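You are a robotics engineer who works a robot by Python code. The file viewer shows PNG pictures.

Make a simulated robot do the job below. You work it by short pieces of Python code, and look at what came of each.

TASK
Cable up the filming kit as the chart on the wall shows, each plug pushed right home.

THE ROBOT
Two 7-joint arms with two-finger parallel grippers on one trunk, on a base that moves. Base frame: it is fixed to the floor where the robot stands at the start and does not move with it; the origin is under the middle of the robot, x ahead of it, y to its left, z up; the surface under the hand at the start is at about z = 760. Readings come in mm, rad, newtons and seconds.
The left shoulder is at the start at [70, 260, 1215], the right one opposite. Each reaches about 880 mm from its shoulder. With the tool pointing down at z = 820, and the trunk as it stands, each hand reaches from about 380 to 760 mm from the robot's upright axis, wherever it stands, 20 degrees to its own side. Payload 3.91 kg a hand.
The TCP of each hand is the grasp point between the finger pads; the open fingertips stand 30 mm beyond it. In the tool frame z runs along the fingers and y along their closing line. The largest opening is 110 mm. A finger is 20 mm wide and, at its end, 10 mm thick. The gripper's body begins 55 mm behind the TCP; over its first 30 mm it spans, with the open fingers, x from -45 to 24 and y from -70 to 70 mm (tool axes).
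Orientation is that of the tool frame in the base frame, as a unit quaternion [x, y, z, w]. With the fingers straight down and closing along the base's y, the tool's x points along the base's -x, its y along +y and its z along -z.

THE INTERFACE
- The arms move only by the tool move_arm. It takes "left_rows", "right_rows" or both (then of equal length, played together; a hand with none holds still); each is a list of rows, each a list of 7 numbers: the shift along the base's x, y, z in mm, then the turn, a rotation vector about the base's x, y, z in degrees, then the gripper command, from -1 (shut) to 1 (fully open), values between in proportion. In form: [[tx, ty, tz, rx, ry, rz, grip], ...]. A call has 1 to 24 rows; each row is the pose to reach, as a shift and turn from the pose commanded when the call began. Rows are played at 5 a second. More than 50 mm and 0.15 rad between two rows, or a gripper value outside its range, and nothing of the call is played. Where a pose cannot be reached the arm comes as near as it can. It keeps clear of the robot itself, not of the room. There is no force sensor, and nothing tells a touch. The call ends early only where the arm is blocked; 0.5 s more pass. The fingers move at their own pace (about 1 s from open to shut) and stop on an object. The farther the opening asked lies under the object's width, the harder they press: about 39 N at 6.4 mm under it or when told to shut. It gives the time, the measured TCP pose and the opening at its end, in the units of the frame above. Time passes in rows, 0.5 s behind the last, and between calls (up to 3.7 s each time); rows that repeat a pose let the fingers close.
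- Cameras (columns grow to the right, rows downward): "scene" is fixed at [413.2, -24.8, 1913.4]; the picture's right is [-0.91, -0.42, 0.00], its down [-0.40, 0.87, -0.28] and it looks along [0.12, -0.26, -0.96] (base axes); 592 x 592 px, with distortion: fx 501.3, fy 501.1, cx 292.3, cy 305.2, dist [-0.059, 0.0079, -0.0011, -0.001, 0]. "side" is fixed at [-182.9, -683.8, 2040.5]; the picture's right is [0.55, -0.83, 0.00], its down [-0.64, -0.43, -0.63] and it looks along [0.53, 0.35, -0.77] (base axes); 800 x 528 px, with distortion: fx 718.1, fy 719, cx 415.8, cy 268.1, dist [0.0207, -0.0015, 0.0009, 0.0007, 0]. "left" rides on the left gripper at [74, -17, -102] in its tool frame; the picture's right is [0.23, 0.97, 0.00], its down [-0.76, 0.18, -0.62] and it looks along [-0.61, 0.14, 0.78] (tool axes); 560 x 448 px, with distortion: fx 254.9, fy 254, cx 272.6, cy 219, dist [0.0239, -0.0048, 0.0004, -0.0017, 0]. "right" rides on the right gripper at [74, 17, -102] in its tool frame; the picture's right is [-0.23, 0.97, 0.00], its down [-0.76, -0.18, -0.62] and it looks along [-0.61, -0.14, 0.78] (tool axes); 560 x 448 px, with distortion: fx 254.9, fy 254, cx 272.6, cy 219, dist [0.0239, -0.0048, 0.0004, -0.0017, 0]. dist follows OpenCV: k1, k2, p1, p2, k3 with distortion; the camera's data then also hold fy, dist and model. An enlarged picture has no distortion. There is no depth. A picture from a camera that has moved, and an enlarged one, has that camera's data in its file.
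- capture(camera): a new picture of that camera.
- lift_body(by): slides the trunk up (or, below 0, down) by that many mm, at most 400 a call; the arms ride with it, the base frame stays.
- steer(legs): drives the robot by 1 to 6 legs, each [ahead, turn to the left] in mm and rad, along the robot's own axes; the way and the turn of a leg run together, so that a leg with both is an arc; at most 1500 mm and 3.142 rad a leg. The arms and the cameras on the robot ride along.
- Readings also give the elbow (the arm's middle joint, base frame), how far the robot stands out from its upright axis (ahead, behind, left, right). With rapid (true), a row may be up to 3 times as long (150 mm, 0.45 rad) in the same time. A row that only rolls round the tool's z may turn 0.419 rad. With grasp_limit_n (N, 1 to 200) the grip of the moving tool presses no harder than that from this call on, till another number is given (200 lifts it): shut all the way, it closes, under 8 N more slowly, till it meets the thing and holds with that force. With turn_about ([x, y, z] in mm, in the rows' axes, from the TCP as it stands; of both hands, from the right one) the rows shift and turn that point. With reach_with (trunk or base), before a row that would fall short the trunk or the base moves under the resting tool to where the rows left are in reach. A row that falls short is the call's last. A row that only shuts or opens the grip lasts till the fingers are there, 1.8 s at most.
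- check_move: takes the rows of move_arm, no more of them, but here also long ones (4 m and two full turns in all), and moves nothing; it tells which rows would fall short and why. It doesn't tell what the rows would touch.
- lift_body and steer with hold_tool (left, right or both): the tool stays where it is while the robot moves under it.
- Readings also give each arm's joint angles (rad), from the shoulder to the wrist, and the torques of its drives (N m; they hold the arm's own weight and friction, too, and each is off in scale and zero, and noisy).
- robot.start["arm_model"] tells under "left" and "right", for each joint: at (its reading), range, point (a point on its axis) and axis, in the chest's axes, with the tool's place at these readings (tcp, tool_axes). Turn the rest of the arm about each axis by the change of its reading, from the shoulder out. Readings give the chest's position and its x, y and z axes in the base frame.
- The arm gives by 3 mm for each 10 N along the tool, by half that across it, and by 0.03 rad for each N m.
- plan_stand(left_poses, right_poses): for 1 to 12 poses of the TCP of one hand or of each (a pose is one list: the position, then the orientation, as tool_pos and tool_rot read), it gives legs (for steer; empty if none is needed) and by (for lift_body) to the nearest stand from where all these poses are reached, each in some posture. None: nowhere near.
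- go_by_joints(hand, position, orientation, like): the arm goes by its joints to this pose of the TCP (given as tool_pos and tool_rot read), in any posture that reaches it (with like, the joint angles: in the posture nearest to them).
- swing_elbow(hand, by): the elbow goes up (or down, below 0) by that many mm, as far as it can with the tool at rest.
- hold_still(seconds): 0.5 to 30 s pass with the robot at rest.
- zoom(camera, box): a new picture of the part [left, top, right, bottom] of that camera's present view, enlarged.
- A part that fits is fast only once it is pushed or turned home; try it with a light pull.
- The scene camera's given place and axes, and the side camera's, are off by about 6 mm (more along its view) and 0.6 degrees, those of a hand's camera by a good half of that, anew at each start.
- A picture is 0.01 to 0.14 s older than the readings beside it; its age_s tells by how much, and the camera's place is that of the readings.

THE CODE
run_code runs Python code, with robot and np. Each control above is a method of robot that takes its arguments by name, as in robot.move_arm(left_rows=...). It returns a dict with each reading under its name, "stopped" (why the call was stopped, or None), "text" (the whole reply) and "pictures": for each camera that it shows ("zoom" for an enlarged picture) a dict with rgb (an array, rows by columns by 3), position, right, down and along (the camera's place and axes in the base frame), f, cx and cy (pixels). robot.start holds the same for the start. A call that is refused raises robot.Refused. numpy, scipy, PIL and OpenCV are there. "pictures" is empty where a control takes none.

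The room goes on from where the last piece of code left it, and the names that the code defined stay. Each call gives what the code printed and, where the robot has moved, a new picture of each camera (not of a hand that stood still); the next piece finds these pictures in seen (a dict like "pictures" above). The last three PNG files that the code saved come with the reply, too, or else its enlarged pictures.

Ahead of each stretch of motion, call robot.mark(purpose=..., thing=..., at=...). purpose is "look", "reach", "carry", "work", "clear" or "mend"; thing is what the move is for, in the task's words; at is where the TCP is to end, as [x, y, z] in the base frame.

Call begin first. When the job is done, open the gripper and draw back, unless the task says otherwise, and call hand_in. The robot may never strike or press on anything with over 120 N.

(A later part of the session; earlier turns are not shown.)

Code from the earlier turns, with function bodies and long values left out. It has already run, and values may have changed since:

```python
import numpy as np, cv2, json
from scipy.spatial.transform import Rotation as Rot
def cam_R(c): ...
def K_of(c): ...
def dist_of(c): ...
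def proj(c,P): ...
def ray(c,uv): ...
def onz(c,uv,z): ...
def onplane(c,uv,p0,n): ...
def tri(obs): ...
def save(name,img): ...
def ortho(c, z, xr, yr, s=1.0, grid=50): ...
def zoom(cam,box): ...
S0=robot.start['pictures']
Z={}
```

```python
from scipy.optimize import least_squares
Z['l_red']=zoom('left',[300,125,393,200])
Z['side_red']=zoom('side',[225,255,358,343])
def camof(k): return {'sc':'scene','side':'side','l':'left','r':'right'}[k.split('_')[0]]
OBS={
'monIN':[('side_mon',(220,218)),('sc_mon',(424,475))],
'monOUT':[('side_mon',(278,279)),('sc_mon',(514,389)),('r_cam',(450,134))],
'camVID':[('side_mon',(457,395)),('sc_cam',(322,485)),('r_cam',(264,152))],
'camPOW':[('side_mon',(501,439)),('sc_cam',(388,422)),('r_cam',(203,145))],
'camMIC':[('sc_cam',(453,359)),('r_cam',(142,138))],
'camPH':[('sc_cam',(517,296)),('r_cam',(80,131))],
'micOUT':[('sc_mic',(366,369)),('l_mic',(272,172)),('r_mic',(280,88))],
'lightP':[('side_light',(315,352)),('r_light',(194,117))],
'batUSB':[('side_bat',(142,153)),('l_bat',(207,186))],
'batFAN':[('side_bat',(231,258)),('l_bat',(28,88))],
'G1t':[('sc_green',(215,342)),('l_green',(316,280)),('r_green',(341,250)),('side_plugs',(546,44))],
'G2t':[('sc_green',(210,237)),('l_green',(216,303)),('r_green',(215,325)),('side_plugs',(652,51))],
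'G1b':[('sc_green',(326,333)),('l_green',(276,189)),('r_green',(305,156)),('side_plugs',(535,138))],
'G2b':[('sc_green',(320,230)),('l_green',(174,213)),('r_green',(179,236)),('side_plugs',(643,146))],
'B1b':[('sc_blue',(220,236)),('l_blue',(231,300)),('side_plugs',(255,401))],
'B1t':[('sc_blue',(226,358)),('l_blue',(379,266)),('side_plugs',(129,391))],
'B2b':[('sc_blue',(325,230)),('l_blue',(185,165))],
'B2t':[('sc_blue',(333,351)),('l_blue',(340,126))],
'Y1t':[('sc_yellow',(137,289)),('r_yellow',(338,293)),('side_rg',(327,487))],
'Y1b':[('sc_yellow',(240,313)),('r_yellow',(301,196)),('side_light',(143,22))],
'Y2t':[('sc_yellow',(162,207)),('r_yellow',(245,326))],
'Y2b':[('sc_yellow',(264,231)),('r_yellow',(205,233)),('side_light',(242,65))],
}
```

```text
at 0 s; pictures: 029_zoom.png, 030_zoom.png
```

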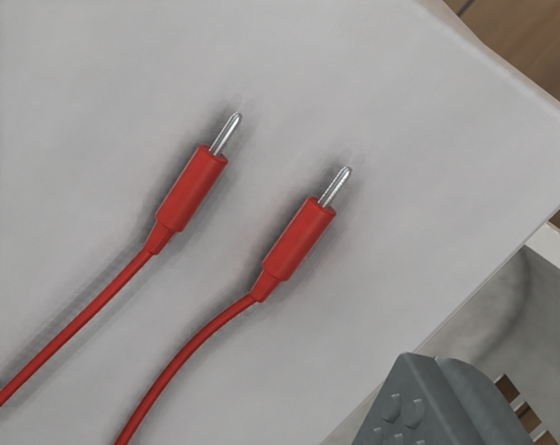

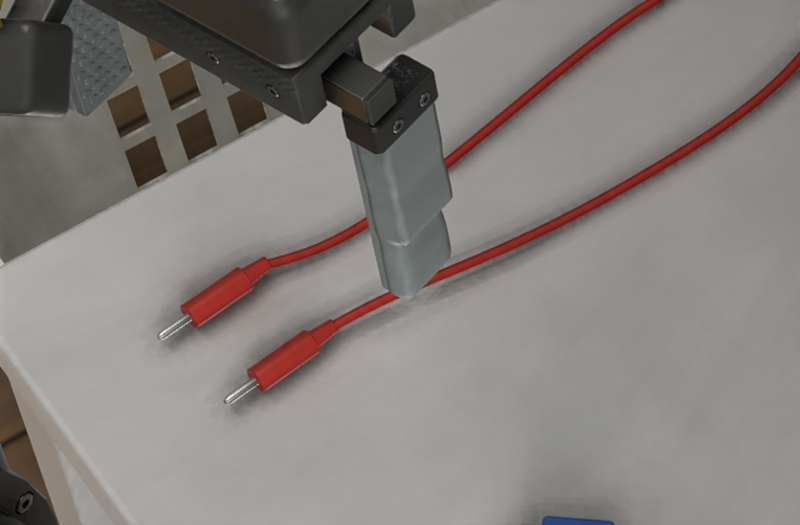

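```python
OBS.update({
'R1t':[('sc_red',(307,379)),('l_red',(349,167)),('side_red',(158,338))],
'R2t':[('sc_red',(373,285)),('l_red',(239,113)),('side_red',(225,403))],
'R1b':[('sc_red',(200,291)),('l_red',(256,296)),('side_red',(267,264))],
'R2b':[('sc_red',(268,199)),('l_red',(150,250)),('side_red',(334,325))],
'batTFL':[('sc_bat',(334,524)),('l_bat',(160,313))],
'batTFR':[('sc_bat',(573,273)),('side_bat',(411,344))],
'batTBR':[('sc_bat',(287,24)),('r_yellow',(276,68))],
'batTBL':[('sc_bat',(46,262)),('l_mic',(134,198)),('r_mic',(322,80))],
'batBFL':[('sc_bat',(302,579)),('l_bat',(403,235))],
'monTFR':[('sc_mon',(559,305)),('side_mon',(326,260)),('r_cam',(444,171))],
'monTFL':[('sc_mon',(322,533)),('side_mon',(180,117))],
'camTFL':[('sc_cam',(254,486)),('side_mon',(438,283)),('r_cam',(380,222))],
'micTFR':[('sc_mic',(397,303)),('l_mic',(129,207)),('r_mic',(259,117))],
'ligTFL':[('sc_yellow',(528,158)),('r_light',(268,166)),('side_light',(261,202))],
'ligTBL':[('sc_yellow',(368,22)),('r_light',(263,329)),('side_light',(432,67))],
})
def corr(c,d):
    # d: 6 params in camera frame (t mm, r rad)
    R=cam_R(c); R2=Rot.from_rotvec(d[3:]).as_matrix()@R
    o=dict(c); o['position']=c['position']+d[:3]@R; o['right'],o['down'],o['along']=R2
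    return o
names=list(OBS); cams=['scene','side','left','right']
P0=np.array([tri([(Z[k],np.array(uv,float)) for k,uv in OBS[n]])[0] for n in names])
sig={'scene':[4,4,7,.007,.007,.007],'side':[4,4,7,.007,.007,.007],'left':[2.2,2.2,3.5,.004,.004,.004],'right':[2.2,2.2,3.5,.004,.004,.004]}
def res(x):
    D={c:x[6*i:6*i+6] for i,c in enumerate(cams)}; P=x[24:].reshape(-1,3); r=[]
    for n,p in zip(names,P):
        w=3 if n[:4] in('batT','batB','monT','camT','micT','ligT') else 1.5
        for k,uv in OBS[n]: r+=list((proj(corr(Z[k],D[camof(k)]),p)[0]-uv)/w)
    for c in cams: r+=list(D[c]/sig[c])
    return np.array(r)
s=least_squares(res,np.r_[np.zeros(24),P0.ravel()],x_scale=np.r_[np.tile([1,1,1,.002,.002,.002],4),np.ones(P0.size)])
D={c:s.x[6*i:6*i+6] for i,c in enumerate(cams)}; PT=dict(zip(names,s.x[24:].reshape(-1,3)))
np.set_printoptions(precision=3,suppress=True,linewidth=160)
print(D, np.sqrt(np.mean(s.fun**2)))
d=PT['monIN']-PT['camPH']; print('ang',np.degrees(np.arctan2(d[1],d[0]))-90)
d=PT['camVID']-PT['camPH']; print('ang',np.degrees(np.arctan2(d[1],d[0]))-90)
d=PT['batTFL']-PT['batTFR']; print('ang',np.degrees(np.arctan2(d[1],d[0]))-90)
TH=np.radians(-19.3)
def Rz(a): return Rot.from_euler('z',a).as_matrix()
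def toT(p): return np.array(p)@Rz(TH)
def frT(p): return np.array(p,float)@Rz(TH).T
for n in names: print(n,np.round(PT[n],1),np.round(toT(PT[n]),1),[np.round(proj(corr(Z[k],D[camof(k)]),PT[n])[0]-uv,1) for k,uv in OBS[n]])
```

```text
{'scene': array([-0.368, -2.98 , -4.975, -0.01 , -0.001, -0.   ]), 'side': array([-0.151,  1.65 ,  0.688, -0.003, -0.004, -0.002]), 'left': array([-0.339, -0.066,  0.976, -0.004, -0.002, -0.002]), 'right': array([ 0.943, -0.467, -0.885,  0.002, -0.001,  0.003])} 0.43171182560666554
ang -19.454541537034217
ang -19.52066379967333
ang -19.308405272518044
monIN [695.7  13.8 807.2] [652.  243.  807.2] [array([ 0.6, -0.2]), array([0.2, 0.4])]
monOUT [679.2 -32.7 805.8] [651.9 193.6 805.8] [array([-0.6, -0.7]), array([ 0. , -0.4]), array([-0.5, -0.5])]
camVID [ 630.4 -171.3  857.8] [651.6  46.7 857.8] [array([ 1.1, -0.4]), array([0. , 0.3]), array([ 0.2, -0.8])]
camPOW [ 619.4 -202.3  857.6] [651.4  13.8 857.6] [array([0.7, 0.3]), array([-0.3, -0.2]), array([ 0.6, -0.6])]
camMIC [ 608.3 -233.5  857.5] [651.3 -19.4 857.5] [array([-0.2, -0.3]), array([ 0.2, -0.5])]
camPH [ 597.3 -264.8  857.5] [651.2 -52.6 857.5] [array([-0. , -0.1]), array([ 0. , -0.1])]
micOUT [ 556.8 -378.2  808.6] [ 650.5 -172.9  808.6] [array([-0.2,  0.1]), array([-0.1, -0.3]), array([0.1, 0.3])]
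lightP [ 462.4 -642.2  798.8] [ 648.6 -453.3  798.8] [array([-0.3,  0.2]), array([-0.2,  0.5])]
batUSB [ 353.9 -349.5  801.8] [ 449.5 -212.9  801.8] [array([ 0.1, -0.1]), array([ 0. , -0.1])]
batFAN [ 339.  -392.1  802. ] [ 449.5 -258.   802. ] [array([-0. ,  0.1]), array([-0. ,  0.1])]
G1t [602.1 -75.2 764.8] [593.2 128.  764.8] [array([ 0.7, -0.7]), array([ 1.3, -0.1]), array([0.4, 0.9]), array([0.5, 0.7])]
G2t [ 621.8 -110.3  764.6] [623.3 101.4 764.6] [array([ 1.6, -0.2]), array([ 1.7, -0.3]), array([0.3, 1.4]), array([0.9, 0.2])]
G1b [565.7 -95.6 762.3] [565.5  96.7 762.3] [array([-0.9,  0.4]), array([-1.1, -0.8]), array([ 0.1, -0.3]), array([-0.1, -0.5])]
G2b [ 585.  -130.2  762.2] [595.1  70.5 762.2] [array([-0.1,  0.7]), array([-1. , -0.3]), array([-1.4, -0.3]), array([-1.5, -1.8])]
B1b [414.5 -81.9 765.6] [418.3  59.7 765.6] [array([0.6, 0.2]), array([0.1, 1.2]), array([-0.1,  1. ])]
B1t [394.3 -41.9 765.4] [386.   90.7 765.4] [array([-0.1,  1.1]), array([-0.3, -0.9]), array([ 1.1, -1. ])]
B2b [ 379.4 -100.6  764.3] [391.3  30.4 764.3] [array([ 0., -0.]), array([0., 0.])]
B2t [358.9 -60.9 766.3] [358.8  61.1 766.3] [array([-0.4,  1.3]), array([-1., -0.])]
Y1t [ 611.2 -522.9  760.9] [ 749.7 -291.5  760.9] [array([ 0.2, -0.6]), array([ 1.6, -0.1]), array([0.9, 0.9])]
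Y1b [ 566.9 -530.   762.8] [ 710.2 -312.8  762.8] [array([-0.1, -0.2]), array([-0.4,  1.3]), array([-1.3,  0.8])]
Y2t [ 617.6 -562.6  760.2] [ 768.8 -326.9  760.2] [array([-0.2, -0.7]), array([ 0.4, -0.6])]
Y2b [ 573.1 -569.2  761.5] [ 729.  -347.8  761.5] [array([-0.4,  0.7]), array([-1.5, -1.3]), array([ 0.3, -1.7])]
R1t [392.2 125.9 760.3] [328.6 248.4 760.3] [array([ 0.1, -0.1]), array([0.1, 0.5]), array([-0.1,  0.5])]
R2t [383.9  86.5 759.8] [333.7 208.5 759.8] [array([-0.1, -1. ]), array([0.6, 0.4]), array([-0.4,  0.6])]
R1b [441.1 115.8 759. ] [378.1 255.  759. ] [array([0.2, 0.8]), array([-0.5,  0.3]), array([0.1, 0.2])]
R2b [432.3  75.8 760.8] [383.  214.4 760.8] [array([-0.2, -0.9]), array([ 0.5, -0. ]), array([-0.4,  0.1])]
batTFL [ 366.7 -318.9  874.9] [ 451.5 -179.7  874.9] [array([ 1.6, -0.6]), array([0.5, 0.6])]
batTFR [ 315.1 -466.3  872.6] [ 451.5 -335.9  872.6] [array([-0.3, -0.6]), array([-0.4,  0.1])]
batTBR [ 473.6 -522.8  875.1] [ 619.8 -336.9  875.1] [array([-1.1, -2.2]), array([ 0.6, -1.4])]
batTBL [ 524.2 -373.6  875.7] [ 618.2 -179.4  875.7] [array([0.8, 1.1]), array([0.1, 0.5]), array([-0.8,  0.8])]
batBFL [ 366.6 -319.2  759.1] [ 451.5 -180.1  759.1] [array([-2.7,  1.3]), array([-1.2, -1.1])]
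monTFR [668.9 -69.9 850.8] [654.4 155.2 850.8] [array([-1.8, -2.2]), array([-0.8,  2.2]), array([ 1.5, -0.9])]
monTFL [711.8  48.7 846.6] [655.7 281.2 846.6] [array([-0.2, -0.4]), array([-0.6,  0.2])]
camTFL [ 639.6 -153.5  916.7] [654.4  66.6 916.7] [array([-0.3, -0.7]), array([-0.4, -0.4]), array([ 0. , -0.9])]
micTFR [ 551.7 -400.9  849.6] [ 653.2 -196.   849.6] [array([ 0.4, -0.5]), array([0.3, 0.1]), array([ 0.2, -0.1])]
ligTFL [ 478.9 -604.8  843.2] [ 651.9 -412.5  843.2] [array([ 0. , -0.2]), array([-0.5,  2.1]), array([-1.5,  1.1])]
ligTBL [ 560.1 -633.4  843.6] [ 738.  -412.7  843.6] [array([0.8, 1.6]), array([0.1, 1.7]), array([0.7, 0.2])]
at 0 s; pictures: none, as the robot has not moved
```

```python
def C(k): return corr(Z[k],D[camof(k)])
def C0(c): return corr(S0[c],D[c])
def show(n,obs):
    p,r=tri([(C(k) if k in Z else C0(k),np.array(uv,float)) for k,uv in obs]); print(n,np.round(toT(p),1),r); return p
ZT=755.5
for n,k,uv in [('wallfoot','side_light',(745,258)),('wallfoot2','r_yellow',(200,424)),('tabcorner','sc_red',(258,592)),('edge','sc_red',(560,278)),('edgeL','sc_red',(100,450)),('edgeR','side_light',(440,520)),('lightBFR','side_light',(386,482)),('lightBFL','side_light',(217,313)),('batBFR','side_bat',(392,505))]:
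    print(n,np.round(toT(onz(C(k),uv,ZT)),1))
show('micpole',[('sc_mic',(228,268)),('r_mic',(294,221))])
show('micend',[('sc_mic',(284,74)),('r_mic',(296,372))])
show('lightpole',[('side_light',(430,218)),('r_light',(180,243))])
show('camhandleL',[('sc_cam',(197,325)),('side_mon',(550,222)),('r_cam',(312,335))])
Z['r_bat']=zoom('right',[270,0,430,160])
show('bathandle',[('scene',(381,269)),('right',(309,86))])
show('bathandle2',[('scene',(350,301)),('right',(379,95))])
for uv in [(150,160),(205,185),(20,270),(75,330)]: print('foam',np.round(toT(onplane(C('sc_mic'),uv,frT([722,0,0]),frT([1,0,0]))),0))
for uv in [(742,240),(612,345),(640,360),(715,225),(700,320),(650,275)]: print('ring',np.round(toT(onplane(C0('side'),uv,frT([695,0,0]),frT([1,0,0]))),0))
for uv in [(346,35),(380,0),(462,75),(410,128),(365,90)]: print('ring sc',np.round(toT(onplane(C0('scene'),uv,frT([695,0,0]),frT([1,0,0]))),0))
show('screenTR',[('sc_mon',(398,72)),('side_mon',(490,57))])
# gripper outline in tool frame (right hand, scene zoom): intersect with plane y_tool = const
tp=np.array(robot.start['right_tool_pos'])
for n,uv,yy in [('tipL',(66,510),65),('tipR',(110,528),65),('blkL',(93,432),70),('blkR',(153,455),70),('railL',(92,370),60),('railR',(205,417),60),('boxlow',(80,258),20),('boxtop',(125,147),20),('camlow',(440,358),30),('camfar',(500,320),30),('flange',(150,190),0)]:
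    p=onplane(C('sc_rg'),uv,tp+[0,yy,0],[0,1,0])-tp; print(n,np.round(p*[-1,1,-1],0))
```

```text
wallfoot [ 821.6 -514.1  755.5]
wallfoot2 [ 821.2 -340.   755.5]
tabcorner [291.2 311.8 755.5]
edge [284.7 158.8 755.5]
edgeL [366.2 318.9 755.5]
edgeR [ 659.1 -514.6  755.5]
lightBFR [ 654.2 -493.6  755.5]
lightBFL [ 652.2 -412.4  755.5]
batBFR [ 452.9 -336.   755.5]
micpole [ 720.1 -152.9  851.8] [array([0.6, 1.4]), array([-0.6,  1. ])]
micend [ 720.4 -193.5  997.5] [array([-0.1, -0.4]), array([ 0.2, -0.3])]
lightpole [ 692.  -452.8  847.2] [array([-0.5,  0.4]), array([-0.1,  0.5])]
camhandleL [700.6  43.4 947. ] [array([-0.7, -0.5]), array([1.2, 0.3]), array([ 1.5, -0.9])]
bathandle [ 535.6 -308.9  898. ] [array([-0.2, -0.2]), array([ 0.1, -0.6])]
bathandle2 [ 535.8 -207.3  897.7] [array([-0.4, -0.4]), array([ 0.3, -0.9])]
foam [ 722. -121. 1027.]
foam [ 722. -147.  958.]
foam [ 722.  -51. 1036.]
foam [722. -67. 937.]
ring [ 695. -492. 1411.]
ring [ 695. -389. 1064.]
ring [ 695. -441. 1085.]
ring [ 695. -456. 1406.]
ring [ 695. -493. 1251.]
ring [ 695. -404. 1259.]
ring sc [ 695. -290. 1439.]
ring sc [ 695. -351. 1451.]
ring sc [ 695. -749. 1009.]
ring sc [ 695. -570.  987.]
ring sc [ 695. -357. 1285.]
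screenTR [735.3 133.7 958.1] [array([-0.9, -1.9]), array([-1.5,  0.7])]
tipL [-8. 65. 34.]
tipR [11. 65. 34.]
blkL [-12.  70. -37.]
blkR [ 12.  70. -37.]
railL [-22.  60. -59.]
railR [ 23.  60. -58.]
boxlow [-43.  20. -63.]
boxtop [ -42.   20. -130.]
camlow [ 87.  30. -98.]
camfar [  95.   30. -128.]
flange [-29.   0. -87.]
at 0 s; pictures: 031_zoom.png
```

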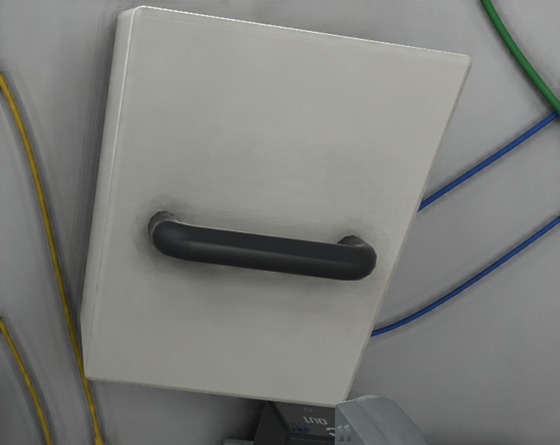

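```python
sc_pts=[(352,45),(365,14),(395,7),(430,30),(452,65),(400,118),(370,90),(355,65)]
sd_pts=[(735,238),(715,233),(680,255),(645,293),(620,335),(628,355),(660,342),(700,305),(728,265)]
def ringpts(x,n=360):
    a=np.linspace(0,2*np.pi,n); R=Rot.from_euler('zy',x[4:6]).as_matrix()
    return frT(x[:3]+x[3]*np.stack([0*a,np.cos(a),np.sin(a)],1)@R.T)
def rr(x):
    P=ringpts(x,1500); r=[]
    for c,pts in((C0('scene'),sc_pts),(C0('side'),sd_pts)):
        q=proj(c,P)
        r+=[np.min(np.linalg.norm(q-p,axis=1)) for p in pts]
    return r
s=least_squares(rr,[695,-453,1230,140,0,0],x_scale=[1,1,1,1,.01,.01],diff_step=None); print(s.x,np.round(s.fun,1)); RING=s.x
AM=robot.start['arm_model']
def fk(hand,q,chest):
    m=AM[hand]; R=np.eye(3); t=np.zeros(3); pts=[]; axs=[]
    for i in range(7):
        p=np.array(m['point'][i]); a=np.array(m['axis'][i]); a=a/np.linalg.norm(a)
        pts.append(R@p+t); axs.append(R@a)
        Ri=Rot.from_rotvec(a*(q[i]-m['at'][i])).as_matrix()
        t=t+R@(p-Ri@p); R=R@Ri
    tcp=R@np.array(m['tcp'])+t; Rt=R@np.array(m['tool_axes']).T
    c,Rc=chest
    return c+Rc@tcp,Rc@Rt,np.array(pts)@Rc.T+c,np.array(axs)@Rc.T
def toolR(yawT,tilt=0,roll=0):
    # plug direction at yawT (deg, table frame) ; tilt leans the hand back; roll about the plug axis
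    R0=np.diag([-1.,1,-1])
    return Rz(TH+np.radians(yawT))@Rot.from_euler('x',roll,degrees=True).as_matrix()@Rot.from_euler('y',-tilt,degrees=True).as_matrix()@R0
print(toolR(19.3,20))
def ik(hand,p,R,q0,chest,it=150):
    q=np.array(q0,float); rg=np.array(AM[hand]['range'])
    for _ in range(it):
        tp,Rt,pts,axs=fk(hand,q,chest)
        e=np.r_[(p-tp)/300,Rot.from_matrix(R@Rt.T).as_rotvec()]
        if np.linalg.norm(e)<1e-4: break
        J=np.vstack([np.cross(axs,tp-pts).T/300,axs.T])
        w=np.clip(np.minimum(q-rg[:,0],rg[:,1]-q)/0.3,0.03,1)
        Jw=J*w; dq=w*(Jw.T@np.linalg.solve(Jw@Jw.T+1e-4*np.eye(6),e))
        dq*=min(1,0.2/np.abs(dq).max()); q=np.clip(q+dq,rg[:,0],rg[:,1])
    return q,np.linalg.norm(e[:3])*300,np.degrees(np.linalg.norm(e[3:])),pts
def pose(pT,R): return [*map(float,frT(pT)),*map(float,Rot.from_matrix(R).as_quat())]
def tcp_for(plugT,R,d=24): return toT(frT(plugT)-R[:,2]*d)
tests={'left':[('B1',[404,73,766],136,12),('B2',[377,44,766],136,12),('monIN',[636,243,807],0,12),('VID',[636,47,858],0,12),('POW',[636,14,858],0,12),('MIC',[636,-19,858],0,12),('G1',[580,113,764],48,12),('G2',[610,86,764],48,12),('R1',[356,252,761],187,12),('R2',[361,212,761],187,12)],
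'right':[('hand',[535,-258,895],90,0),('micOUT',[636,-173,808],0,3),('light',[636,-453,799],0,25),('USB',[395,-213,802],0,12),('LAMP',[395,-303,802],0,12),('Y1',[728,-303,761],28,15),('Y2',[747,-338,761],28,15),('R2',[361,212,761],187,0),('G2',[610,86,764],48,12),('VID',[636,47,858],0,12),('B2',[377,44,766],136,12)]}
for h in tests:
    for n,p,yw,tl in tests[h]:
        R=toolR(yw,tl); r=robot.plan_stand(**{h+'_poses':[pose(tcp_for(p,R),R)]})
        print(h,n,r['text'][:200].replace('\n',' | '))
```

```text
[ 692.529 -447.883 1266.348   90.56    -0.967    0.882] [ 1.8  5.5  0.9 15.1  7.   2.2 14.4  8.  10.6  6.9  2.3  1.2  7.9 11.4  2.6  0.1  2.4]
[[-0.94   0.     0.342]
 [ 0.     1.     0.   ]
 [-0.342  0.    -0.94 ]]
left B1 legs: [] | by: -100.0
left B2 legs: [] | by: 0.0
left monIN legs: [[0.0, -0.262]] | by: -100.0
left VID legs: [[0.0, -0.524]] | by: 0.0
left POW legs: [[0.0, -0.524]] | by: 0.0
left MIC legs: [[0.0, -0.524]] | by: -100.0
left G1 legs: [[0.0, -0.262]] | by: -100.0
left G2 legs: [[0.0, -1.571], [75.0, 0.0], [0.0, 1.309]] | by: -100.0
left R1 legs: [] | by: 0.0
left R2 legs: [] | by: 0.0
right hand legs: [] | by: 0.0
right micOUT legs: [] | by: 0.0
right light legs: [] | by: 0.0
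right USB legs: [] | by: 0.0
right LAMP legs: [] | by: 0.0
right Y1 legs: [] | by: -100.0
right Y2 legs: [[0.0, -1.571], [75.0, 0.0], [0.0, 1.571]] | by: -100.0
right R2 legs: [] | by: 0.0
right G2 legs: [] | by: -100.0
right VID legs: [] | by: 0.0
right B2 legs: [] | by: 0.0
at 0 s; pictures: scene, side
```

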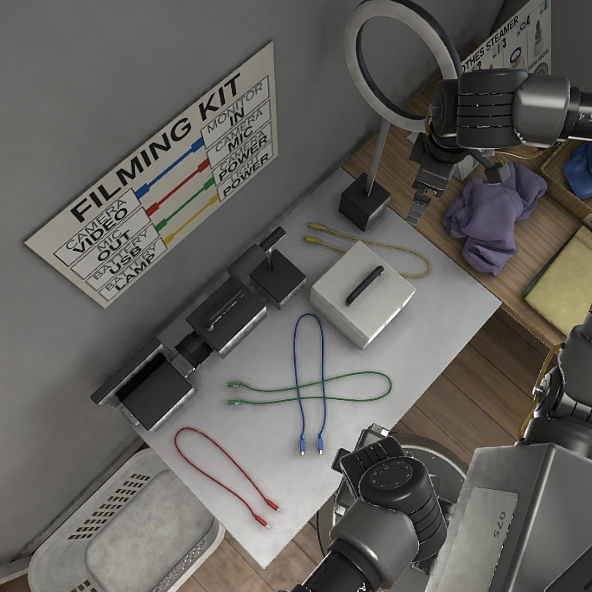

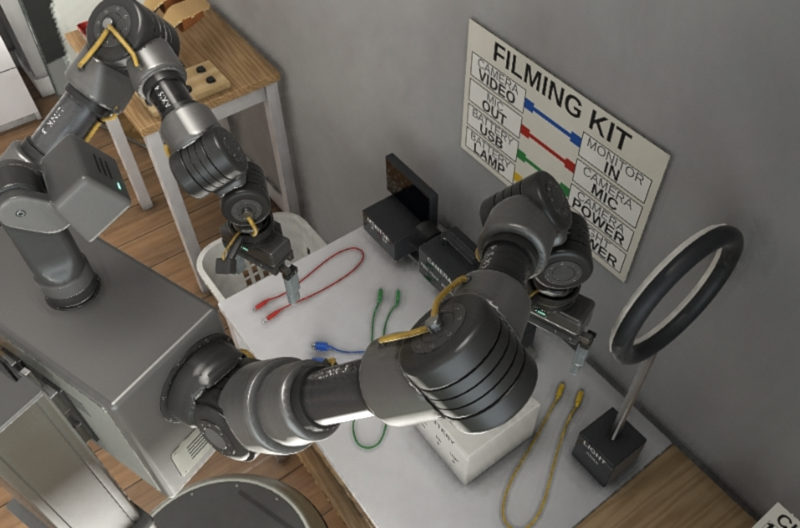

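```python
def rr2(x):
    R=Rot.from_euler('ZY',x[4:6]).as_matrix(); n=frT(R[:,0]); c0=frT(x[:3]); r=[]
    for c,pts in((C0('scene'),sc_pts),(C0('side'),sd_pts)):
        for p in pts: r.append(np.linalg.norm(onplane(c,np.array(p,float),c0,n)-c0)-x[3])
    return r
s=least_squares(rr2,[692,-453,1230,140,0,0],x_scale=[1,1,1,1,.01,.01]); print(s.x,np.round(s.fun,1)); RING=s.x
def ringpts(x,n=72):
    a=np.linspace(0,2*np.pi,n); R=Rot.from_euler('ZY',x[4:6]).as_matrix()
    return frT(x[:3]+x[3]*np.stack([0*a,np.cos(a),np.sin(a)],1)@R.T)
ims=[]
for c in('scene','side'):
    im=S0[c]['rgb'].copy()
    for p in proj(C0(c),ringpts(RING)): cv2.circle(im,tuple(int(v) for v in p),1,(255,0,0),-1)
    ims.append(im[:528])
save('o1.png',np.hstack(ims))
```

```text
[ 689.455 -448.26  1270.592   89.099   -1.129    0.477] [  0.6  10.3  -1.3 -23.6 -13.1  -1.7 -21.5  -9.7  14.1  11.8   0.1  -4.4  15.4  17.2   5.   -3.5   4.2]
at 0 s; pictures: o1.png
```

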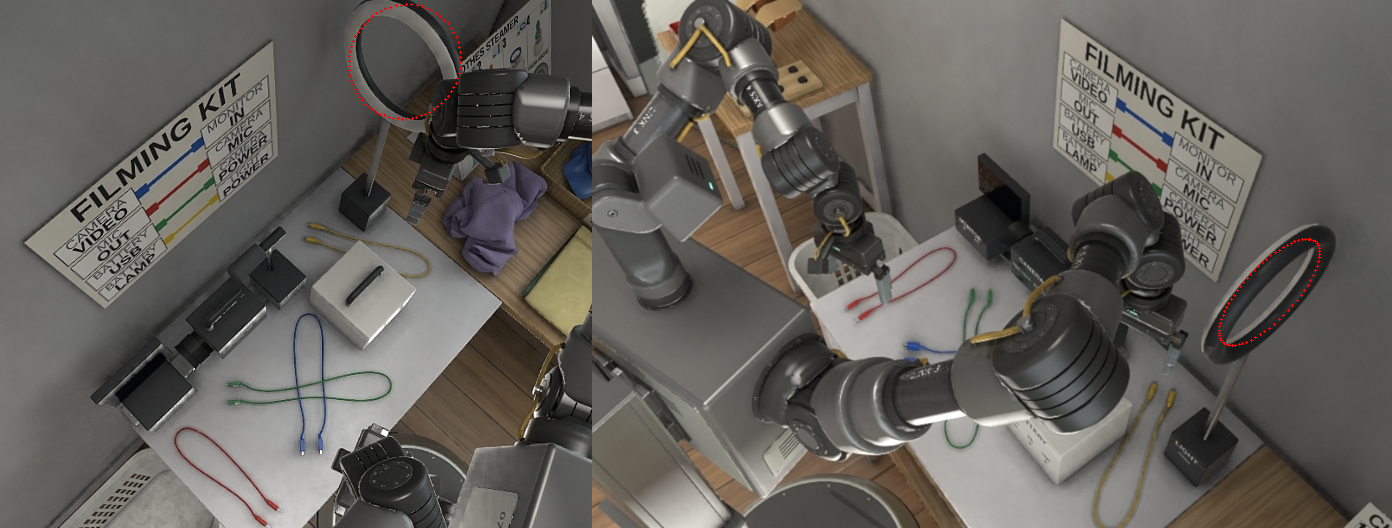

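```python
best=[]
for y0 in np.radians([-120,-90,-60,-40,40,60]):
    s=least_squares(lambda x:rr2(np.r_[x,0]),[692,-453,1260,110,y0],x_scale=[1,1,1,1,.01]); best.append((s.cost,s.x)); print(round(s.cost),s.x)
RING=np.r_[min(best,key=lambda b:b[0])[1],0]
ims=[]
for c in('scene','side'):
    im=S0[c]['rgb'].copy()
    for p in proj(C0(c),ringpts(RING)): cv2.circle(im,tuple(int(v) for v in p),1,(255,0,0),-1)
    ims.append(im[:528])
save('o1.png',np.hstack(ims))
```

```text
316 [ 694.068 -451.025 1256.976  110.405   -1.622]
316 [ 694.068 -451.025 1256.976  110.405   -1.622]
13525 [ 645.448 -383.558 1349.336  134.771   -0.193]
13525 [ 645.449 -383.557 1349.333  134.771   -0.193]
316 [ 694.068 -451.025 1256.976  110.405    1.519]
316 [ 694.068 -451.025 1256.976  110.405    1.519]
at 0 s; pictures: o1.png
```

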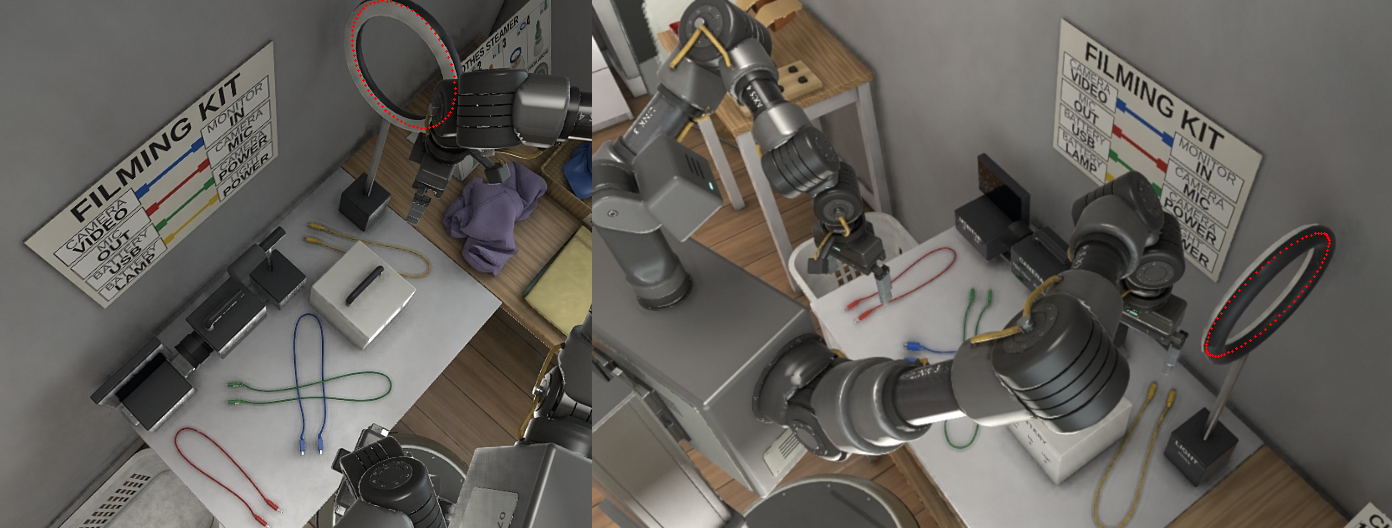

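```python
def chest_at(dz=0,yaw=0,xy=(0,0)): return (np.array([-0.8+xy[0],0.4+xy[1],1215.2+dz]),Rz(yaw))
rng=np.random.default_rng(0)
def bestik(h,p,R,ch,n=14):
    rg=np.array(AM[h]['range']); out=[]
    for i in range(n):
        q0=AM[h]['at'] if i==0 else rg[:,0]+(rg[:,1]-rg[:,0])*rng.uniform(.2,.8,7)
        q,ep,er,pts=ik(h,p,R,q0,ch,it=60)
        if ep<1 and er<.3: out.append((np.min(np.minimum(q-rg[:,0],rg[:,1]-q)),i,q,pts))
    return out
import time; t0=time.time()
T2={'left':[('B2',[377,44,766],136,25),('monIN',[636,243,807],0,25),('monIN',[636,243,807],0,35)],
'right':[('hand',[535,-258,895],90,0),('B1',[404,73,766],136,12),('VID',[636,47,858],0,12),('monIN',[636,243,807],0,25),('micOUT',[636,-173,808],0,3),('light',[636,-453,799],0,25),('USB',[395,-213,802],0,12),('Y2',[747,-338,761],28,20),('R2',[361,212,761],187,3),('G1',[580,113,764],48,12)]}
for h in T2:
    for n,p,yw,tl in T2[h]:
        R=toolR(yw,tl)
        for dz in(0,-100):
            o=bestik(h,frT(tcp_for(p,R)),R,chest_at(dz),n=4)
            print(h,n,tl,dz,[(round(m,2),i,np.round(q,2).tolist(),np.round(toT(pts[3])).tolist()) for m,i,q,pts in (o[:1]+sorted(o[1:],key=lambda a:-a[0])[:1])])
print(time.time()-t0)
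```

```text
left B2 25 0 []
left B2 25 -100 []
left monIN 25 0 [(np.float64(0.4), 2, [1.5, -0.0, -2.06, 1.08, -0.8, -0.16, 2.37], [343.0, 367.0, 1173.0]), (np.float64(0.14), 3, [1.63, -0.1, -2.42, 1.14, -0.56, -0.0, 2.65], [352.0, 337.0, 1213.0])]
left monIN 25 -100 []
left monIN 35 0 []
left monIN 35 -100 [(np.float64(0.0), 1, [0.73, -0.4, -0.32, 1.32, 1.23, -1.41, -1.13], [268.0, 204.0, 878.0]), (np.float64(0.18), 3, [0.64, -0.22, -0.39, 1.47, 0.29, -1.54, -0.17], [240.0, 259.0, 840.0])]
right hand 0 0 [(np.float64(0.22), 0, [-0.93, 2.29, 0.39, 2.09, -0.8, 0.06, 1.34], [454.0, -411.0, 1345.0]), (np.float64(0.06), 1, [1.66, 1.12, -1.82, 2.05, -1.41, -0.04, 1.26], [440.0, -468.0, 1225.0])]
right hand 0 -100 [(np.float64(0.27), 0, [-0.64, 2.29, 0.38, 2.14, -0.94, 0.27, 1.36], [410.0, -424.0, 1306.0]), (np.float64(0.05), 3, [1.84, -0.28, 1.66, 2.12, 1.42, 0.21, 1.64], [465.0, -33.0, 1212.0])]
right B1 12 0 [(np.float64(0.0), 1, [1.07, 0.32, -1.43, 1.78, -1.47, -0.35, 0.91], [487.0, -198.0, 1041.0])]
right B1 12 -100 [(np.float64(0.04), 1, [1.37, 0.33, -1.53, 1.99, -1.43, -0.1, 1.17], [522.0, -190.0, 1043.0]), (np.float64(0.03), 3, [1.36, 0.33, -1.52, 1.99, -1.44, -0.11, 1.17], [522.0, -190.0, 1041.0])]
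right VID 12 0 [(np.float64(0.02), 1, [1.51, 0.3, -1.73, 1.37, -1.35, -0.23, 2.98], [527.0, -176.0, 1188.0]), (np.float64(0.0), 3, [0.62, -0.17, 0.02, 1.52, -0.57, -2.01, 0.92], [357.0, -82.0, 929.0])]
right VID 12 -100 []
right monIN 25 0 [(np.float64(0.13), 2, [1.23, -0.28, -1.26, 0.48, -1.09, -0.85, 2.35], [427.0, 14.0, 1105.0]), (np.float64(0.0), 3, [0.83, -0.4, -0.63, 0.74, 0.77, -1.34, 0.29], [350.0, 22.0, 1004.0])]
right monIN 25 -100 [(np.float64(0.06), 3, [1.43, -0.27, -1.33, 0.59, -1.4, -0.7, 2.65], [443.0, 17.0, 1073.0])]
right micOUT 3 0 [(np.float64(0.05), 1, [1.27, 0.79, -1.46, 1.49, -1.42, -0.25, 2.57], [493.0, -365.0, 1132.0])]
right micOUT 3 -100 [(np.float64(0.05), 0, [-1.11, 2.5, 0.61, 1.73, -0.85, 0.22, 2.92], [497.0, -325.0, 1233.0]), (np.float64(0.0), 1, [1.59, 0.82, -1.67, 1.63, -1.46, -0.04, 2.72], [500.0, -372.0, 1119.0])]
right light 25 0 [(np.float64(0.07), 0, [-1.08, 1.86, 0.23, 1.67, -0.34, -0.21, 2.21], [380.0, -523.0, 1243.0]), (np.float64(0.79), 2, [1.01, 1.46, -1.52, 1.64, -0.67, -0.29, 1.99], [334.0, -553.0, 1178.0])]
right light 25 -100 [(np.float64(0.64), 0, [-0.46, 1.7, 0.1, 1.79, -0.83, -0.2, 2.14], [323.0, -559.0, 1149.0]), (np.float64(0.01), 3, [0.37, 0.4, 0.67, 1.81, 0.57, -2.0, -0.9], [344.0, -328.0, 806.0])]
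right USB 12 0 [(np.float64(0.0), 1, [-0.25, 0.51, -0.29, 2.5, 0.61, -2.01, 0.26], [160.0, -407.0, 884.0])]
right USB 12 -100 []
right Y2 20 0 [(np.float64(0.19), 1, [0.63, 0.64, 0.21, 0.87, -1.27, -0.97, 0.61], [417.0, -375.0, 992.0]), (np.float64(0.26), 3, [0.72, 0.84, -0.39, 0.91, -1.2, -0.52, 0.95], [425.0, -415.0, 1037.0])]
right Y2 20 -100 [(np.float64(0.01), 0, [-1.14, 2.35, 0.1, 1.37, -0.13, 0.29, 2.19], [482.0, -388.0, 1199.0]), (np.float64(0.03), 2, [0.89, 0.95, -0.5, 1.09, -1.44, -0.47, 1.23], [436.0, -439.0, 990.0])]
right R2 3 0 [(np.float64(0.17), 2, [1.32, -0.22, -1.84, 1.34, -1.3, -0.14, 0.21], [443.0, -0.0, 1116.0]), (np.float64(0.07), 3, [1.25, -0.21, -1.73, 1.31, -1.39, -0.23, 0.16], [439.0, -6.0, 1095.0])]
right R2 3 -100 []
right G1 12 0 [(np.float64(0.1), 1, [1.09, 0.22, -1.27, 1.24, -1.36, -0.58, 1.91], [488.0, -162.0, 1051.0]), (np.float64(0.18), 3, [0.48, -0.22, -0.02, 1.41, -0.69, -1.74, 0.27], [309.0, -78.0, 901.0])]
right G1 12 -100 [(np.float64(0.0), 1, [1.35, 0.26, -1.42, 1.44, -1.47, -0.35, 2.19], [518.0, -163.0, 1039.0]), (np.float64(0.01), 2, [0.54, -0.21, -0.19, 1.63, -0.08, -2.0, -0.17], [327.0, -69.0, 816.0])]
4.5196473598480225
at 0 s; pictures: none, as the robot has not moved
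```

```python
def fkb(h,Q):
    m=AM[h]; N=len(Q); R=np.tile(np.eye(3),(N,1,1)); t=np.zeros((N,3)); pts=np.zeros((N,7,3)); axs=np.zeros((N,7,3))
    for i in range(7):
        p=np.array(m['point'][i]); a=np.array(m['axis'][i]); a=a/np.linalg.norm(a)
        Kx=np.array([[0,-a[2],a[1]],[a[2],0,-a[0]],[-a[1],a[0],0]]); th=(Q[:,i]-m['at'][i])[:,None,None]
        pts[:,i]=R@p+t; axs[:,i]=R@a
        Ri=np.eye(3)+np.sin(th)*Kx+(1-np.cos(th))*(Kx@Kx)
        t=t+np.einsum('nij,nj->ni',R,p-Ri@p); R=R@Ri
    return R@np.array(m['tcp'])+t,R@np.array(m['tool_axes']).T,pts,axs
def ikb(h,P,Rs,Q,it=80,center=True):
    rg=np.array(AM[h]['range']); Q=Q.copy()
    for k in range(it):
        tp,Rt,pts,axs=fkb(h,Q)
        e=np.hstack([(P-tp)/300,Rot.from_matrix(Rs@Rt.transpose(0,2,1)).as_rotvec()])
        J=np.concatenate([np.cross(axs,tp[:,None]-pts)/300,axs],2).transpose(0,2,1)
        Jp=J.transpose(0,2,1)@np.linalg.inv(J@J.transpose(0,2,1)+1e-4*np.eye(6))
        dq=np.einsum('nij,nj->ni',Jp,e)
        if center and k<it-8:
            g=0.25*(np.exp(-(Q-rg[:,0])/.2)-np.exp(-(rg[:,1]-Q)/.2))
            dq+=g-np.einsum('nij,nj->ni',Jp@J,g)
        dq*=np.minimum(1,.25/np.abs(dq).max(1))[:,None]; Q=np.clip(Q+dq,rg[:,0],rg[:,1])
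    ok=(np.linalg.norm(e[:,:3],axis=1)*300<1)&(np.linalg.norm(e[:,3:],axis=1)<.005)
    mg=np.minimum(Q-rg[:,0],rg[:,1]-Q); mg[:,3]=np.minimum(Q[:,3]-.5,rg[3,1]-Q[:,3])
    return Q,np.where(ok,mg.min(1),-1),pts
def margins(h,poses,ch,ns=6,seeds=None):
    rg=np.array(AM[h]['range']); P=[];Rs=[];Q=[]
    base=[AM[h]['at'],[1.2,.8,-1.5,1.6,-.9,0,0],[-.4,1.8,.2,1.7,-.7,0,0],[1.8,.1,-1.8,1.6,-.9,0,0]]
    sd=[np.array(base[0])]+[np.r_[b[:6],j] for b in base[1:] for j in(-2,0,2)] if seeds is None else seeds
    for p,R in poses:
        for s_ in sd: P.append(ch[1].T@(p-ch[0]));Rs.append(ch[1].T@R);Q.append(s_)
    Q,m,pts=ikb(h,np.array(P),np.array(Rs),np.array(Q,float))
    pts=pts@ch[1].T+ch[0]; n=len(sd)
    m=m.reshape(-1,n); m2=np.where(pts[:,3,2].reshape(-1,n)>980,m,-1); b=m2.argmax(1); idx=np.arange(len(poses))*n+b
    return m2.max(1),Q[idx],pts[idx]
J={'hand':([535,-258,895],90,0),'B1':([404,73,766],136,10),'B2':([377,44,766],136,10),'monIN':([636,243,807],0,20),'VID':([636,47,858],0,15),'POW':([636,14,858],0,15),'G1':([580,113,764],48,15),'R2':([361,212,761],187,3),'micO':([636,-173,808],0,3),'cMIC':([636,-19,858],0,15),'light':([636,-453,799],0,20),'USB':([395,-213,802],0,12),'LAMP':([395,-303,802],0,12),'Y2':([747,-338,761],28,20)}
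PS=[(frT(tcp_for(p,toolR(y,t))),toolR(y,t)) for p,y,t in J.values()]
print('                 ',' '.join('%5s'%n for n in J))
for yaw in(0,-19.3,-35):
  for dz in(-100,0,100,200):
    for h in('left','right'):
        m,_,_=margins(h,PS,chest_at(dz,np.radians(yaw)))
        print('%5.0f %4d %-6s'%(yaw,dz,h),' '.join('%5.2f'%v if v>=0 else '    -' for v in m))
```

```text
hand    B1    B2 monIN   VID   POW    G1    R2  micO  cMIC light   USB  LAMP    Y2
    0 -100 left       -  0.05  0.00  0.40     -     -     -  0.43     -     -     -     -     -     -
    0 -100 right   0.30  0.48  0.34  0.01  0.05  0.02  0.46  0.15  0.21     -  0.57     -     -  0.55
    0    0 left       -  0.03     -  0.38     -     -  0.04  0.41     -     -     -     -     -     -
    0    0 right   0.25  0.49  0.48  0.15  0.03  0.00  0.50  0.14  0.31     -  0.70     -  0.04  0.59
    0  100 left       -  0.10  0.10  0.04     -     -     -  0.42     -     -     -     -     -     -
    0  100 right   0.37  0.52  0.52     -  0.21  0.20  0.59  0.13  0.43  0.20  0.86     -  0.32  0.24
    0  200 left       -  0.01  0.00     -     -     -     -  0.48     -     -     -     -     -     -
    0  200 right   0.52  0.58  0.61     -  0.43  0.43  0.11  0.12  0.46  0.44  0.52  0.62  0.63     -
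  -19 -100 left       -  0.40  0.33  0.37  0.17  0.17  0.33  0.19     -  0.19     -     -     -     -
  -19 -100 right   0.34  0.27  0.33     -  0.17  0.19  0.18     -  0.32  0.17  0.47  0.06     -  0.22
  -19    0 left       -  0.36  0.32  0.45  0.27  0.25  0.35  0.40     -  0.24     -     -     -     -
  -19    0 right   0.37  0.26  0.33     -  0.16  0.24  0.15     -  0.36  0.25  0.61  0.01  0.09     -
  -19  100 left       -  0.34  0.33  0.60  0.35  0.31  0.41  0.46     -  0.16     -     -     -     -
  -19  100 right   0.41  0.24  0.33     -  0.15  0.18  0.01     -  0.22  0.33  0.53  0.10  0.46     -
  -19  200 left       -  0.35  0.31  0.35  0.12  0.07  0.05  0.58     -     -     -     -     -     -
  -19  200 right   0.47  0.11  0.30     -     -  0.00     -     -     -  0.08  0.01  0.60  0.79     -
  -35 -100 left       -  0.33  0.31  0.24     -     -  0.30     -     -  0.02     -  0.02     -     -
  -35 -100 right   0.39     -  0.05     -     -     -     -     -  0.06     -  0.50     -  0.07     -
  -35    0 left       -  0.37  0.38  0.42  0.04  0.03  0.33  0.19  0.02  0.03     -  0.02     -     -
  -35    0 right   0.39     -  0.04     -     -     -     -     -     -     -  0.33     -  0.24     -
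  -35  100 left       -  0.39  0.38  0.64  0.25  0.25  0.43  0.49     -  0.24     -  0.14     -     -
  -35  100 right   0.40     -  0.03     -     -     -     -     -     -     -     -  0.30  0.47     -
  -35  200 left       -  0.45  0.43  0.74  0.47  0.46  0.50  0.71     -  0.41     -  0.16     -     -
  -35  200 right   0.37     -  0.01     -     -     -     -     -     -     -     -  0.56  0.68     -
at 0 s; pictures: none, as the robot has not moved
```

```python
print('                 ',' '.join('%5s'%n for n in J))
for yaw in(8,16):
  for dz in(0,100,200):
    m,_,_=margins('right',PS,chest_at(dz,np.radians(yaw)))
    print('%5.0f %4d %-6s'%(yaw,dz,'right'),' '.join('%5.2f'%v if v>=0 else '    -' for v in m))
for h,yaw,dz in(('left',-19.3,100),('right',0,100),('right',8,100)):
    m,Q,pts=margins(h,PS,chest_at(dz,np.radians(yaw)))
    print(h,yaw,dz)
    for n,a,q,p in zip(J,m,Q,pts):
        if a>=0: print('  ',n,round(a,2),np.round(q,2),np.round(toT(p[3])),np.round(toT(p[4])))
```

```text
hand    B1    B2 monIN   VID   POW    G1    R2  micO  cMIC light   USB  LAMP    Y2
    8    0 right   0.33  0.49  0.40  0.31  0.05  0.02  0.50  0.29  0.27     -  0.85     -  0.00  0.73
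    8  100 right   0.35  0.54  0.54  0.15  0.09  0.09  0.63  0.29  0.44  0.10  0.94  0.07  0.29  0.43
    8  200 right   0.57  0.65  0.67     -  0.38  0.39  0.41  0.24  0.61  0.41  0.60  0.57  0.61     -
   16    0 right   0.26  0.41  0.29  0.13  0.09  0.05  0.50  0.42  0.27  0.01  0.78     -  0.01  0.82
   16  100 right   0.37  0.57  0.56  0.39  0.02  0.00  0.65  0.42  0.44  0.02  0.86  0.20  0.27  0.54
   16  200 right   0.66  0.71  0.73     -  0.33  0.36  0.61  0.41  0.63  0.39  0.63  0.53  0.59     -
left -19.3 100
   B1 0.34 [ 1.26 -0.01 -2.12  1.41 -1.12 -0.12 -0.87] [ 424.  231. 1183.] [ 449.   39. 1052.]
   B2 0.33 [ 1.24 -0.08 -2.12  1.44 -1.14 -0.14 -0.78] [ 419.  206. 1178.] [ 424.    9. 1051.]
   monIN 0.6 [ 1.2   0.47 -1.74  1.23 -0.86 -0.43  2.23] [ 395.  403. 1182.] [ 557.  268. 1081.]
   VID 0.35 [ 1.3  -0.   -1.74  0.94 -1.12 -0.33  2.48] [ 433.  229. 1211.] [ 581.   62. 1141.]
   POW 0.31 [ 1.27 -0.09 -1.66  0.81 -1.14 -0.37  2.42] [ 425.  195. 1202.] [ 582.   33. 1140.]
   G1 0.41 [ 0.64  0.   -0.6   1.   -0.83 -1.45  2.18] [ 315.  245. 1026.] [523. 144. 991.]
   R2 0.46 [ 1.17  0.51 -2.04  1.83 -1.01 -0.45 -0.18] [ 381.  420. 1168.] [ 408.  224. 1043.]
   cMIC 0.16 [ 1.03 -0.17 -0.93  0.66 -1.11 -1.    1.87] [ 395.  171. 1143.] [ 588.   43. 1110.]
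right 0 100
   hand 0.37 [ 1.55  1.05 -2.06  1.92 -1.09 -0.18  1.17] [ 455. -448. 1296.] [ 548. -263. 1185.]
   B1 0.52 [ 1.18  0.23 -1.96  1.58 -0.95 -0.27  0.82] [ 492. -164. 1160.] [ 461.   39. 1048.]
   B2 0.52 [ 1.15  0.29 -1.97  1.72 -0.95 -0.36  0.87] [ 493. -189. 1153.] [ 440.   12. 1045.]
   VID 0.21 [ 1.25  0.28 -1.59  1.21 -1.26 -0.5   2.78] [ 508. -175. 1196.] [ 597.   34. 1139.]
   POW 0.2 [ 1.25  0.37 -1.62  1.32 -1.25 -0.5   2.8 ] [ 512. -208. 1199.] [ 597.    2. 1140.]
   G1 0.59 [ 1.14  0.19 -1.8   1.12 -0.85 -0.34  1.91] [ 485. -148. 1152.] [ 554.   48. 1043.]
   R2 0.13 [ 1.11 -0.27 -1.92  1.03 -1.16 -0.22 -0.03] [ 406.    3. 1147.] [ 393.  215. 1049.]
   micO 0.43 [ 1.26  0.7  -1.83  1.32 -1.03 -0.16  2.52] [ 499. -335. 1214.] [ 631. -180. 1099.]
   cMIC 0.2 [ 1.26  0.45 -1.64  1.4  -1.23 -0.49  2.8 ] [ 513. -240. 1204.] [ 596.  -31. 1140.]
   light 0.86 [ 0.85  1.27 -1.54  1.36 -0.56 -0.2   1.93] [ 369. -519. 1223.] [ 542. -467. 1073.]
   LAMP 0.32 [ 0.1   1.22 -0.87  2.19 -0.92 -0.88  2.39] [ 299. -539. 1167.] [ 383. -343. 1069.]
   Y2 0.24 [ 1.06  0.81 -1.8   0.74 -0.54  0.21  1.52] [ 464. -382. 1171.] [ 653. -370. 1034.]
right 8 100
   hand 0.35 [ 1.48  1.28 -2.    2.01 -1.11 -0.23  1.16] [ 461. -453. 1291.] [ 551. -265. 1184.]
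   B1 0.54 [ 1.15  0.39 -1.95  1.71 -0.92 -0.35  0.89] [ 523. -155. 1158.] [ 466.   42. 1046.]
   B2 0.54 [ 1.12  0.45 -1.96  1.83 -0.93 -0.44  0.93] [ 521. -178. 1150.] [ 445.   15. 1042.]
   monIN 0.15 [ 0.89 -0.09 -0.78  0.65 -0.62 -1.18  1.73] [ 427.  -10. 1098.] [ 563.  172. 1040.]
   VID 0.09 [ 1.21  0.49 -1.54  1.41 -1.31 -0.55  2.91] [ 539. -182. 1192.] [ 601.   38. 1139.]
   POW 0.09 [ 1.21  0.57 -1.57  1.5  -1.29 -0.54  2.91] [ 541. -214. 1196.] [ 601.    5. 1139.]
   G1 0.63 [ 1.14  0.39 -1.8   1.31 -0.84 -0.41  2.02] [ 522. -152. 1156.] [ 560.   49. 1043.]
   R2 0.29 [ 1.17 -0.11 -1.98  1.25 -1.09 -0.22  0.17] [ 449.   19. 1159.] [ 392.  219. 1049.]
   micO 0.44 [ 1.2   0.93 -1.78  1.47 -1.02 -0.21  2.56] [ 517. -345. 1218.] [ 635. -182. 1098.]
   cMIC 0.1 [ 1.21  0.66 -1.59  1.57 -1.26 -0.54  2.9 ] [ 540. -246. 1202.] [ 601.  -28. 1139.]
   light 0.94 [ 0.7   1.44 -1.58  1.44 -0.38 -0.16  2.02] [ 397. -505. 1253.] [ 542. -464. 1074.]
   USB 0.07 [ 0.72  1.12 -1.68  2.28 -0.96 -1.03  2.93] [ 441. -433. 1169.] [ 406. -227. 1064.]
   LAMP 0.29 [-0.55  1.26 -0.36  2.23 -0.68 -0.89  2.24] [ 308. -535. 1194.] [ 377. -350. 1067.]
   Y2 0.43 [ 0.97  1.05 -1.76  0.93 -0.45  0.16  1.59] [ 478. -397. 1188.] [ 653. -374. 1034.]
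at 0 s; pictures: none, as the robot has not moved
```

```python
J={'hand':([535,-258,895],90,0),'B1':([404,73,766],136,10),'monIN':([636,243,807],0,22),'monpre':([590,243,830],0,22),'VID':([636,47,858],0,15),'VIDpre':([590,47,870],0,15),'G1':([580,113,764],48,15),'R1':([356,252,761],187,3),'micO':([636,-173,808],0,3),'cMIC':([600,-19,858],0,15),'light':([636,-453,799],0,20),'USB':([375,-213,802],0,10),'LAMP':([375,-303,802],0,10),'Y2':([747,-338,761],28,22)}
PS=[(frT(tcp_for(p,toolR(y,t))),toolR(y,t)) for p,y,t in J.values()]
print('                 ',' '.join('%5s'%n[:5] for n in J))
for yaw in(5,10,15,20):
  for dz in(120,150,180):
    m,_,_=margins('right',PS,chest_at(dz,np.radians(yaw)))
    print('%5.0f %4d %-6s'%(yaw,dz,'right'),' '.join('%5.2f'%v if v>=0 else '    -' for v in m))
import inspect
print([a for a in dir(robot) if not a.startswith('_')])
```

```text
hand    B1 monIN monpr   VID VIDpr    G1    R1  micO  cMIC light   USB  LAMP    Y2
    5  120 right   0.40  0.55  0.01  0.28  0.20  0.07  0.66  0.11  0.47  0.07  0.86  0.12  0.33  0.31
    5  150 right   0.45  0.58     -  0.22  0.26  0.10  0.56  0.12  0.51  0.18  0.77  0.37  0.43  0.13
    5  180 right   0.51  0.61     -  0.09  0.33  0.19  0.42  0.11  0.56  0.29  0.66  0.49  0.53     -
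   10  120 right   0.40  0.57  0.19  0.39  0.13  0.09  0.67  0.22  0.47  0.01  0.90  0.25  0.32  0.40
   10  150 right   0.47  0.60  0.06  0.37  0.23  0.07  0.68  0.21  0.52  0.13  0.80  0.37  0.42  0.25
   10  180 right   0.55  0.64     -  0.26  0.30  0.16  0.56  0.15  0.58  0.27  0.70  0.47  0.51  0.01
   15  120 right   0.43  0.59  0.35  0.48  0.07  0.11  0.69  0.32  0.47  0.00  0.90  0.24  0.31  0.47
   15  150 right   0.52  0.63  0.24  0.48  0.19  0.09  0.75  0.32  0.53  0.08  0.82  0.34  0.41  0.33
   15  180 right   0.61  0.67  0.10  0.41  0.27  0.10  0.68  0.30  0.59  0.23  0.71  0.45  0.50  0.12
   20  120 right   0.44  0.61  0.49  0.50  0.01  0.13  0.71  0.42  0.48     -  0.77  0.23  0.32  0.51
   20  150 right   0.51  0.66  0.39  0.56  0.13  0.10  0.78  0.41  0.54  0.05  0.77  0.33  0.41  0.37
   20  180 right   0.58  0.71  0.28  0.54  0.25  0.07  0.78  0.39  0.59  0.20  0.71  0.43  0.51  0.18
['Refused', 'start']
at 0 s; pictures: none, as the robot has not moved
```

```python
def Rq(q): return Rot.from_quat(q).as_matrix()
HC={}
for h in('left','right'):
    c=S0[h]; Rt=Rq(robot.start[h+'_tool_rot']); tp=np.array(robot.start[h+'_tool_pos'])
    HC[h]=(Rt.T@(c['position']-tp),cam_R(c)@Rt); print(h,HC[h])
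def handcam(h,p,R):
    c=dict(S0[h]); c['position']=p+R@HC[h][0]; c['right'],c['down'],c['along']=HC[h][1]@R.T; return c
mask=np.zeros((448,560),np.uint8)
cv2.fillPoly(mask,[np.array([(15,15),(545,15),(545,250),(470,240),(390,170),(345,180),(355,255),(190,225),(190,130),(140,130),(60,190),(15,190)])],1)
tg=frT(np.array([[645,243,807],[645,47,858],[645,-19,858],[645,-173,808],[400,-213,802]],float))
ch=chest_at(170,0.26); cand=[]
for i in range(40000):
    pT=rng.uniform([250,400,930],[520,560,1150]); R=Rot.random(random_state=rng).as_matrix()
    p=frT(pT); c=handcam('left',p,R)
    if np.any((tg-c['position'])@c['along']<100): continue
    uv=proj(c,tg).astype(int)
    if np.any(uv<0) or np.any(uv>=[560,448]) or not mask[uv[:,1],uv[:,0]].all(): continue
    cand.append((p,R,np.linalg.norm(tg[1]-c['position'])))
print(len(cand))
P=np.array([ch[1].T@(p-ch[0]) for p,R,d in cand]); Rs=np.array([ch[1].T@R for p,R,d in cand])
Q,m,pts=ikb('left',P,Rs,np.tile(AM['left']['at'],(len(P),1)))
o=[(cand[i][2]+60*np.abs(Q[i]-AM['left']['at']).max(),i) for i in range(len(P)) if m[i]>.15]
for sc,i in sorted(o)[:10]:
    p,R,d=cand[i]; print(i,round(d),round(m[i],2),np.round(toT(p)),'z',np.round(toT(R[:,2]),2),'x',np.round(toT(R[:,0]),2),np.round(Q[i],2),np.round(toT(pts[i,3]@ch[1].T+ch[0])))
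```

```text
left (array([  75.5  ,  -16.898, -101.234]), array([[ 0.228,  0.974,  0.003],
       [-0.761,  0.18 , -0.623],
       [-0.607,  0.14 ,  0.782]]))
right (array([  74.202,   16.6  , -100.752]), array([[-0.227,  0.974, -0.002],
       [-0.76 , -0.178, -0.625],
       [-0.609, -0.14 ,  0.781]]))
827
466 527 0.73 [467. 424. 978.] z [ 0.6  -0.52 -0.61] x [ 0.66 -0.11  0.75] [ 1.14  0.49 -1.63  1.23 -0.44  0.29 -1.82] [  87.  558. 1239.]
744 541 0.66 [ 480.  440. 1011.] z [ 0.52 -0.52 -0.67] x [ 0.65 -0.26  0.71] [ 1.28  0.45 -1.7   1.16 -0.57  0.38 -1.88] [ 114.  557. 1279.]
122 531 0.55 [470. 440. 947.] z [ 0.61 -0.54 -0.58] x [ 0.66 -0.05  0.75] [ 1.09  0.44 -1.63  1.05 -0.42  0.42 -1.85] [  95.  543. 1220.]
55 539 0.52 [ 510.  444. 1017.] z [ 0.54 -0.52 -0.66] x [ 0.61 -0.29  0.73] [ 1.29  0.37 -1.71  1.02 -0.55  0.44 -1.94] [ 139.  540. 1281.]
83 526 0.2 [462. 404. 984.] z [ 0.37 -0.87 -0.32] x [ 0.   -0.34  0.94] [ 1.15  0.28 -1.93  0.7  -0.07  1.16 -2.32] [ 145.  507. 1225.]
456 561 0.63 [ 469.  430. 1046.] z [ 0.43 -0.65 -0.62] x [ 0.76 -0.11  0.64] [ 1.34  0.44 -1.71  1.13 -0.64  0.59 -1.68] [ 121.  559. 1299.]
257 540 0.2 [ 492.  409. 1013.] z [ 0.55 -0.81 -0.18] x [0.79 0.45 0.42] [ 1.06  0.29 -1.49  0.7  -0.47  1.03 -1.35] [ 135.  504. 1206.]
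156 554 0.31 [476. 462. 954.] z [ 0.58 -0.63 -0.52] x [ 0.63 -0.06  0.78] [ 1.12  0.37 -1.68  0.81 -0.42  0.71 -1.91] [ 118.  528. 1224.]
758 559 0.61 [ 433.  406. 1019.] z [ 0.69 -0.69 -0.22] x [-0.06 -0.36  0.93] [ 1.06  0.61 -1.74  1.33  0.07  0.58 -2.39] [  38.  572. 1221.]
236 571 0.89 [ 418.  416. 1041.] z [ 0.51 -0.71 -0.49] x [ 0.41 -0.3   0.86] [ 1.22  0.63 -1.66  1.39 -0.45  0.54 -2.09] [  52.  588. 1272.]
at 0 s; pictures: none, as the robot has not moved
```

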